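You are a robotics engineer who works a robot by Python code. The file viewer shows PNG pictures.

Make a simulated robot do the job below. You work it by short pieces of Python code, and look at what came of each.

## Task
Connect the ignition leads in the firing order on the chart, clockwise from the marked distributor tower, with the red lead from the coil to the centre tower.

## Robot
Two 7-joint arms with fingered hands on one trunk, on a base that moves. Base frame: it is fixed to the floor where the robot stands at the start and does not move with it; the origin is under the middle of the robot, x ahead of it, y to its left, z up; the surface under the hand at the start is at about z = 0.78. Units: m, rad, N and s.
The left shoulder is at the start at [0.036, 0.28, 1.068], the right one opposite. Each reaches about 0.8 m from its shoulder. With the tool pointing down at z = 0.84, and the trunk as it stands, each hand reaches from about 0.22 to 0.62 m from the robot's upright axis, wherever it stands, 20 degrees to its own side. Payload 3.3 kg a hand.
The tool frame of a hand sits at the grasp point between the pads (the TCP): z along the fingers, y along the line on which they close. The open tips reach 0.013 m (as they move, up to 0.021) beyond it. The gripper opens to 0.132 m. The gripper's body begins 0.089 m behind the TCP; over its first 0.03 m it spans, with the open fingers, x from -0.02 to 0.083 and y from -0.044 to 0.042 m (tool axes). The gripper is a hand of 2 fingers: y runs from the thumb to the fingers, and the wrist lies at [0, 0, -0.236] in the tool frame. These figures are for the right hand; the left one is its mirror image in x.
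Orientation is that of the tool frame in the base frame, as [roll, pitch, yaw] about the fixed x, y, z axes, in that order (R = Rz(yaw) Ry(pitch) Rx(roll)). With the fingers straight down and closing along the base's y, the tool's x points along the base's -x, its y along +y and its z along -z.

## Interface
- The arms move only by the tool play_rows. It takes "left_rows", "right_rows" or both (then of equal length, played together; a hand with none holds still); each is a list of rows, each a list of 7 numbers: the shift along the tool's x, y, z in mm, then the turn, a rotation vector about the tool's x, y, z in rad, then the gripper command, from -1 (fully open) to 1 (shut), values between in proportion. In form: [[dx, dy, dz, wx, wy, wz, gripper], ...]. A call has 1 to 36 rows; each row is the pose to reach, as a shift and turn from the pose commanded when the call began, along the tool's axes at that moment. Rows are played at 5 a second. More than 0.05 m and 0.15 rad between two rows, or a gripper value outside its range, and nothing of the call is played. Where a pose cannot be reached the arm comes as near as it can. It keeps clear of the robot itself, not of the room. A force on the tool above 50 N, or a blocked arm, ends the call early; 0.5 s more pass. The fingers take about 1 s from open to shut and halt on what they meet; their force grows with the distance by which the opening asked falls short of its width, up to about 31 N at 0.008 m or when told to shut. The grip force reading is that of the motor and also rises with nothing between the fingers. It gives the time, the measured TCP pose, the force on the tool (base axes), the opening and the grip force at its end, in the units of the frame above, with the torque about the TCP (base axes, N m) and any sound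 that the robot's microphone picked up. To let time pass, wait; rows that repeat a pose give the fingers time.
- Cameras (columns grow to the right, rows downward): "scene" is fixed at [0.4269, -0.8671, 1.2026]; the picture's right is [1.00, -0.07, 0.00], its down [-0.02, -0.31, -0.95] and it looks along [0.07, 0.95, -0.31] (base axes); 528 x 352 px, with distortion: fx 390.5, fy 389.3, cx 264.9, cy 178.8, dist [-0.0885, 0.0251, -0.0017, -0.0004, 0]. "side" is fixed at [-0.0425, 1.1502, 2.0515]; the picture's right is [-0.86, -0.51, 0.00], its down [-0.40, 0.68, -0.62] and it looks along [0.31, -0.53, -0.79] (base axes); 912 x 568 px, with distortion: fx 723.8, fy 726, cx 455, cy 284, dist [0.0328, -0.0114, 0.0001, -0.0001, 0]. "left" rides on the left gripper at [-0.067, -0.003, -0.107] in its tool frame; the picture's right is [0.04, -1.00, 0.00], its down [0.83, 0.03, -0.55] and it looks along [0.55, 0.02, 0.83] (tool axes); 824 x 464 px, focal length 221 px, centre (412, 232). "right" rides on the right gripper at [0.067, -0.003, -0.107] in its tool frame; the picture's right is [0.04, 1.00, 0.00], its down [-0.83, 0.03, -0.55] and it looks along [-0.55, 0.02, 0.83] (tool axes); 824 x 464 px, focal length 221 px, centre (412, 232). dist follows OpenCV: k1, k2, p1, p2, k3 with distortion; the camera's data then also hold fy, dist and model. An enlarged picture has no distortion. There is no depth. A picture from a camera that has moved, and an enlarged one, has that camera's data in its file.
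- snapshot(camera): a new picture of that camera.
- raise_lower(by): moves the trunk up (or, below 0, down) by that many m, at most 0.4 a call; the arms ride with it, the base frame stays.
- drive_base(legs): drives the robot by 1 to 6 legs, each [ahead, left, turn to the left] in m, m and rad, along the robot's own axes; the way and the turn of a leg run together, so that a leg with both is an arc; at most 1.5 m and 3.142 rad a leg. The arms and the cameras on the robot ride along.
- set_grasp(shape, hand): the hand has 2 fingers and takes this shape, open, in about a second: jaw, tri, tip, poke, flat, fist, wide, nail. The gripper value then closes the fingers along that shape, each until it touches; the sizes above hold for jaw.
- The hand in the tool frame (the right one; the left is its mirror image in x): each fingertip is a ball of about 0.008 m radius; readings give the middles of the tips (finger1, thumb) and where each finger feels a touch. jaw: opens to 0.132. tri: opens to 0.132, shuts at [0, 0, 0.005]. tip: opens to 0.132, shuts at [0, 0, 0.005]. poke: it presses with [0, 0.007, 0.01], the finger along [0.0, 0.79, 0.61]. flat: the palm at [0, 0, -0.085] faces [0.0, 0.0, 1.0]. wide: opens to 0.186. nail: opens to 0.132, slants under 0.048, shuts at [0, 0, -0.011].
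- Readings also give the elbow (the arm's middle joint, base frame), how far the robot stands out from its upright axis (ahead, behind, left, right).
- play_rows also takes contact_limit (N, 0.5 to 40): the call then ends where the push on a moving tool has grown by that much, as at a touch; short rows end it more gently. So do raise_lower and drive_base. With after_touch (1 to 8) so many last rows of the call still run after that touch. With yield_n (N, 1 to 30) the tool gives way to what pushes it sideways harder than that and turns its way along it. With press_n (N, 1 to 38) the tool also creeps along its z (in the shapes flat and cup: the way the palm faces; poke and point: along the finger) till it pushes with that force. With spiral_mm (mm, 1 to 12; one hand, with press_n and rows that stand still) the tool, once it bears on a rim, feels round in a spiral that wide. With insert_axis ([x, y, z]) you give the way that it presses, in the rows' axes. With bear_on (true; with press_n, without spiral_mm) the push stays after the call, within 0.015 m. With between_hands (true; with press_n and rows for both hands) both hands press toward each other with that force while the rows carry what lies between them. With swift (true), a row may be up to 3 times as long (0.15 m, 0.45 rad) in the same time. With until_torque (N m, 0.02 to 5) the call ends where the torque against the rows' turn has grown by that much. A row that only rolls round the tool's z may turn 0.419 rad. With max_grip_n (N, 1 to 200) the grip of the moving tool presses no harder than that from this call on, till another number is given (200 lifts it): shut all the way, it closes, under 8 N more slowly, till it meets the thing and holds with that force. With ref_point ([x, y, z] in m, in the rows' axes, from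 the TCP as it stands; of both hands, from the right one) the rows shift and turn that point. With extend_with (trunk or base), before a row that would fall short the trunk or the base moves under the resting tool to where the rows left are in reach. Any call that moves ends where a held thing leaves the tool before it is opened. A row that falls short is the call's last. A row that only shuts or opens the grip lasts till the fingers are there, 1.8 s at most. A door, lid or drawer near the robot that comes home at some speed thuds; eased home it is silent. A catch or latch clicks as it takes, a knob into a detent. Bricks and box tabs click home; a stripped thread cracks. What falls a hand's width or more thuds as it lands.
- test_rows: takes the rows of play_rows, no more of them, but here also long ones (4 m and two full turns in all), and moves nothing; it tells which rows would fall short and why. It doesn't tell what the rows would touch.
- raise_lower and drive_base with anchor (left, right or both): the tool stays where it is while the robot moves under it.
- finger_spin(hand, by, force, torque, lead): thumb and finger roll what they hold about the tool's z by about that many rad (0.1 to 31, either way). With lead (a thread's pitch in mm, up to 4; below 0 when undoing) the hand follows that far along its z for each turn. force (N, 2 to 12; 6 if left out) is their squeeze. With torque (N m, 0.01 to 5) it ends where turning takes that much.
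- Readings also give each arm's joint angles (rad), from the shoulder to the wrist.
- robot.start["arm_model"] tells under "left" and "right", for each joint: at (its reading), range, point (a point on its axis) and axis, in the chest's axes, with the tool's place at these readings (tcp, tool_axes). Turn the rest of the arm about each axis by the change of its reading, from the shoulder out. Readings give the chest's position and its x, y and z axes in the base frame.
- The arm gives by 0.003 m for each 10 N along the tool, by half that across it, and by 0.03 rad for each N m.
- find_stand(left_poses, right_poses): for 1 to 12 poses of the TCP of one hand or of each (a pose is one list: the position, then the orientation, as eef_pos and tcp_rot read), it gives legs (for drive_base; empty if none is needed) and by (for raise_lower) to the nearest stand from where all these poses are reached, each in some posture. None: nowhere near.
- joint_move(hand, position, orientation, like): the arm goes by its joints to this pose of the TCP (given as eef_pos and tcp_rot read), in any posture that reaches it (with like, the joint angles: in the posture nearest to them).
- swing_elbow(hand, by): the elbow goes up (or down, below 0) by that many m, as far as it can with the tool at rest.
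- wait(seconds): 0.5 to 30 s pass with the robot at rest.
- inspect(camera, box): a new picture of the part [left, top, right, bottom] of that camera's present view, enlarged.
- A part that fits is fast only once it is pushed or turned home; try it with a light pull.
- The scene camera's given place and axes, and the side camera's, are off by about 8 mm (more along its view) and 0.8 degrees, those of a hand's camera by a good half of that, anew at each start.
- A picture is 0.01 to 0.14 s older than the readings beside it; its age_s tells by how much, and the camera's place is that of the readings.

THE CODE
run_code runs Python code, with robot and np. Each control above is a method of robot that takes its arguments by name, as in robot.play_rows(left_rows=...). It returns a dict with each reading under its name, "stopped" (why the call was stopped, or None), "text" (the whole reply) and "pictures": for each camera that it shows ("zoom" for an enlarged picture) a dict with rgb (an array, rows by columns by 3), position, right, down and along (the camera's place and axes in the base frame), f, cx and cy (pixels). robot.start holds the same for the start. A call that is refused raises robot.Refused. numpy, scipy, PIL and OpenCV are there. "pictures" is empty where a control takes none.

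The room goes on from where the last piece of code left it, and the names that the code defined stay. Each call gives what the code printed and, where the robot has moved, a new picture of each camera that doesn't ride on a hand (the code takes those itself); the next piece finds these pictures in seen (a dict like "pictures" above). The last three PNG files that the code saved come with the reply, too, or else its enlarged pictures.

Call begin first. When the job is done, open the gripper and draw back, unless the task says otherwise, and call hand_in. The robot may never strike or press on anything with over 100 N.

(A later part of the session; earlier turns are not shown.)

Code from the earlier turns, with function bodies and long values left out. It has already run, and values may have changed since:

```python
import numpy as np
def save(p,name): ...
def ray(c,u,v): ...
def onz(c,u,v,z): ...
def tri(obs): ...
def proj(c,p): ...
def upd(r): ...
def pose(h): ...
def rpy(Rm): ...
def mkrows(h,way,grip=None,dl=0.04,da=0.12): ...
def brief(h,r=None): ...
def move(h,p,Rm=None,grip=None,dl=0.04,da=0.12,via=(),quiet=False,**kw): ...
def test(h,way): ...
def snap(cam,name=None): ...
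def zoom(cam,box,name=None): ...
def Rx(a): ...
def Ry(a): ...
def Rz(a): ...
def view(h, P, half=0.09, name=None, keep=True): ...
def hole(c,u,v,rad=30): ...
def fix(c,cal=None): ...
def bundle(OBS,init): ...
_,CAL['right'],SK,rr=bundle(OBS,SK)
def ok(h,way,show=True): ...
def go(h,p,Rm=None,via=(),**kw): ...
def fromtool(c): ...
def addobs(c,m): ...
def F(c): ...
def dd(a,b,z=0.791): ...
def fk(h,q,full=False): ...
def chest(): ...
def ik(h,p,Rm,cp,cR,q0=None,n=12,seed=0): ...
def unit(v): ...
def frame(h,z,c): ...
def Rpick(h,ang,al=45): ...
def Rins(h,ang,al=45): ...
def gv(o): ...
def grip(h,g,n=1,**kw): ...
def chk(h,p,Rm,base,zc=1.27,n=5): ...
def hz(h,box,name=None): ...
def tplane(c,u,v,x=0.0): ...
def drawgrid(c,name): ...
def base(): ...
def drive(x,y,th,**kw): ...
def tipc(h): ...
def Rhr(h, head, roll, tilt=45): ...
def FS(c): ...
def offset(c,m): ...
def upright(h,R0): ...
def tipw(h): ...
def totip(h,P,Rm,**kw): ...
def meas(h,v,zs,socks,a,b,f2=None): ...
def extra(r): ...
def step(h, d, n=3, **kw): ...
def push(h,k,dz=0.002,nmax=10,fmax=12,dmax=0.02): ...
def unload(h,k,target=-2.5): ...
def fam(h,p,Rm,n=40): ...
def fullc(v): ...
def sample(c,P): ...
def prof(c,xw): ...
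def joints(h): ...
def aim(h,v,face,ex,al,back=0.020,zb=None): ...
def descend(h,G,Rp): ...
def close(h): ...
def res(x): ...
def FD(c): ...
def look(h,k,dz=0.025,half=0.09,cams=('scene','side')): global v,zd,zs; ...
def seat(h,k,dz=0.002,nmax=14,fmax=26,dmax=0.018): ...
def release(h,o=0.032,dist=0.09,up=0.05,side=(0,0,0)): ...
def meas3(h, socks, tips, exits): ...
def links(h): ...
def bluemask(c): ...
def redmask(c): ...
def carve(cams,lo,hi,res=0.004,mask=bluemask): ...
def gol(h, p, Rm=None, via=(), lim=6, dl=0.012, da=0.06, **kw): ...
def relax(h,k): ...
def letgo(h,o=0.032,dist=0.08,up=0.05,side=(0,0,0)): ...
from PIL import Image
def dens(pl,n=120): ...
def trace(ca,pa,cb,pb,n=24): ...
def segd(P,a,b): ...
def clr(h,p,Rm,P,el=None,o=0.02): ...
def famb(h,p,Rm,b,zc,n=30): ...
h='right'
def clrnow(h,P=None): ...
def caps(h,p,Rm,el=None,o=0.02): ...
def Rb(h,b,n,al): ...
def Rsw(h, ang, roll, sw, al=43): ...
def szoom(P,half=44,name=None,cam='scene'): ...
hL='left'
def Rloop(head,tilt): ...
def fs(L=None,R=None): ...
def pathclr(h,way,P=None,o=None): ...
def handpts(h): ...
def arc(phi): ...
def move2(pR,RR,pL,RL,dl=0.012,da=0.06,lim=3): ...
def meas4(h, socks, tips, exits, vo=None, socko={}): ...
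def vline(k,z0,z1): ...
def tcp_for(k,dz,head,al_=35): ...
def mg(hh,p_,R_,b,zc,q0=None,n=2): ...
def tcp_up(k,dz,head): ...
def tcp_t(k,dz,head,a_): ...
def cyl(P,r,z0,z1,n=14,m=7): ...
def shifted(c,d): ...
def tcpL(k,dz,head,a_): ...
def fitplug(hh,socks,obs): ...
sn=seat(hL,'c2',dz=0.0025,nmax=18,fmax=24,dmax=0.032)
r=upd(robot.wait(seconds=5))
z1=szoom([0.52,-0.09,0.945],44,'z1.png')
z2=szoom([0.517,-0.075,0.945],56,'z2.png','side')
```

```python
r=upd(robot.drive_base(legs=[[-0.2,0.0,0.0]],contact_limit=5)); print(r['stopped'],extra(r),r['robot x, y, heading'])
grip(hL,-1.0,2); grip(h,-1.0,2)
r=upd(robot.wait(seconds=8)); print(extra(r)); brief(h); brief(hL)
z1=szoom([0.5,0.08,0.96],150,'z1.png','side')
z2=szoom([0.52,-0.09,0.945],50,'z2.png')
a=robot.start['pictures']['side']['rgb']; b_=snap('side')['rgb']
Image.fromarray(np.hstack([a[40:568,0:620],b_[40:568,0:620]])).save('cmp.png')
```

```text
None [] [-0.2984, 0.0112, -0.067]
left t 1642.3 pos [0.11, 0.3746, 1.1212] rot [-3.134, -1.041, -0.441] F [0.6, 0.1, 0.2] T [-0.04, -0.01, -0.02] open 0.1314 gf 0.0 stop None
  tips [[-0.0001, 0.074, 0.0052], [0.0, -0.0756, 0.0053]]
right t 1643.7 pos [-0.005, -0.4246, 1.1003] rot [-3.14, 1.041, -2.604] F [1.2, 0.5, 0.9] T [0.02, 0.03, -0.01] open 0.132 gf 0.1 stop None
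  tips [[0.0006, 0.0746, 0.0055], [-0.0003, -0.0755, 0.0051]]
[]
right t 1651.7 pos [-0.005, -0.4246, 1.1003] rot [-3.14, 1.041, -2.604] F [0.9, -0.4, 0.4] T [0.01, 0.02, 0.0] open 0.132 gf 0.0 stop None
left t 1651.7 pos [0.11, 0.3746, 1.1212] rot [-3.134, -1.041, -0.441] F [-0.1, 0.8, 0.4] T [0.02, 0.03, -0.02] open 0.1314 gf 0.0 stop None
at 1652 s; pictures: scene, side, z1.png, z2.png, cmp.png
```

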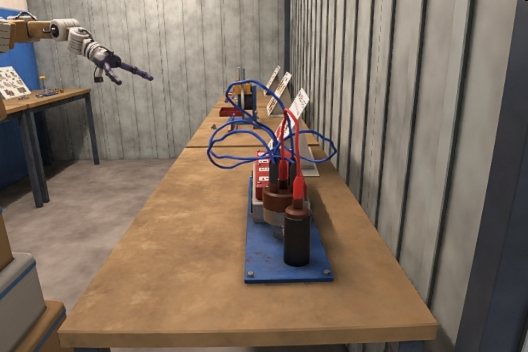

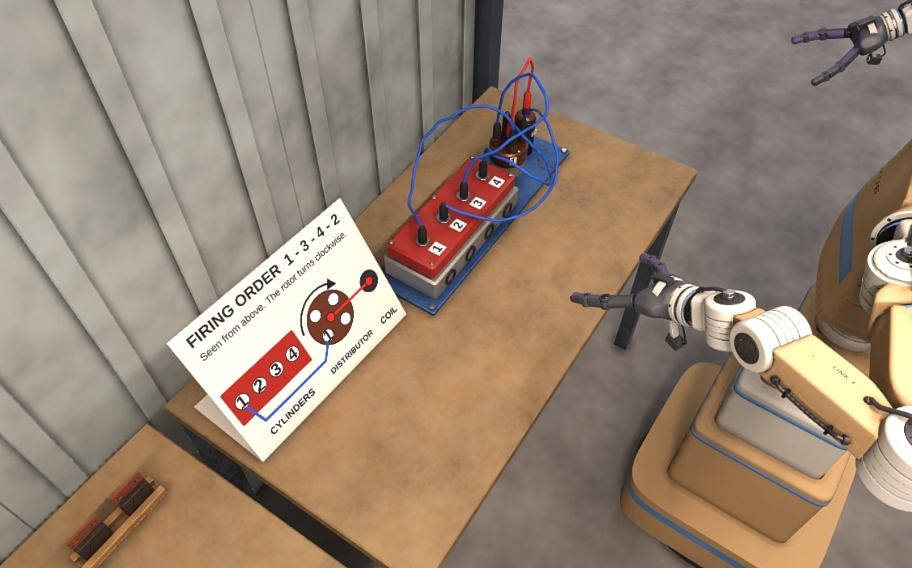

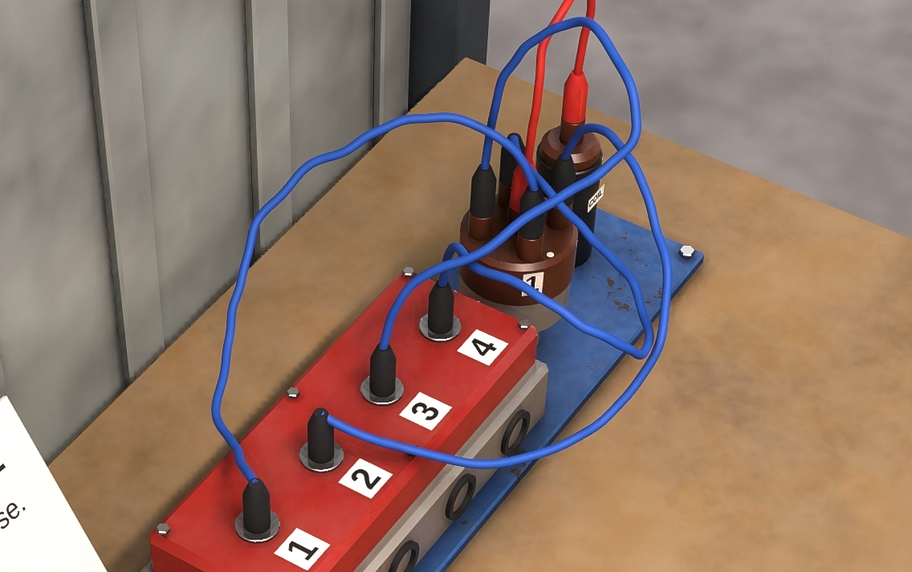

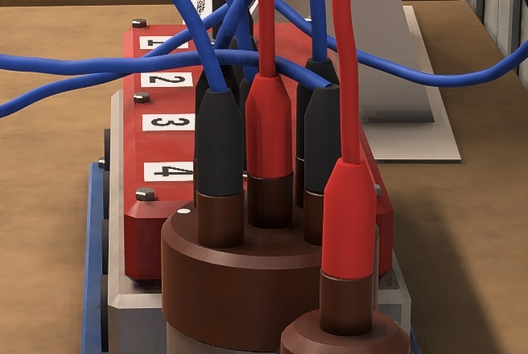

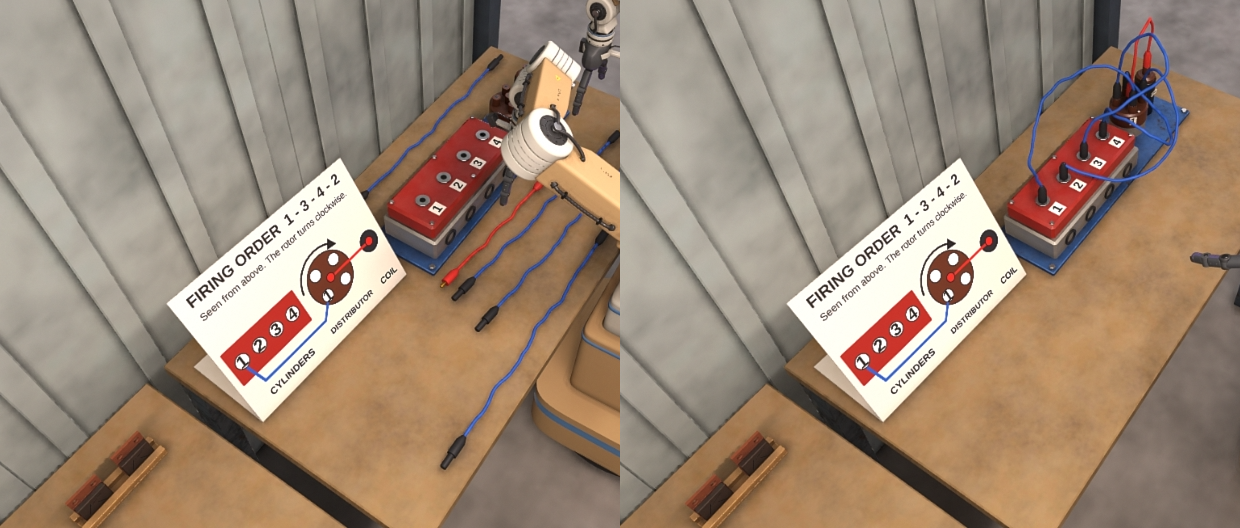

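Request:
hand_in()

```text
Handed in.
```

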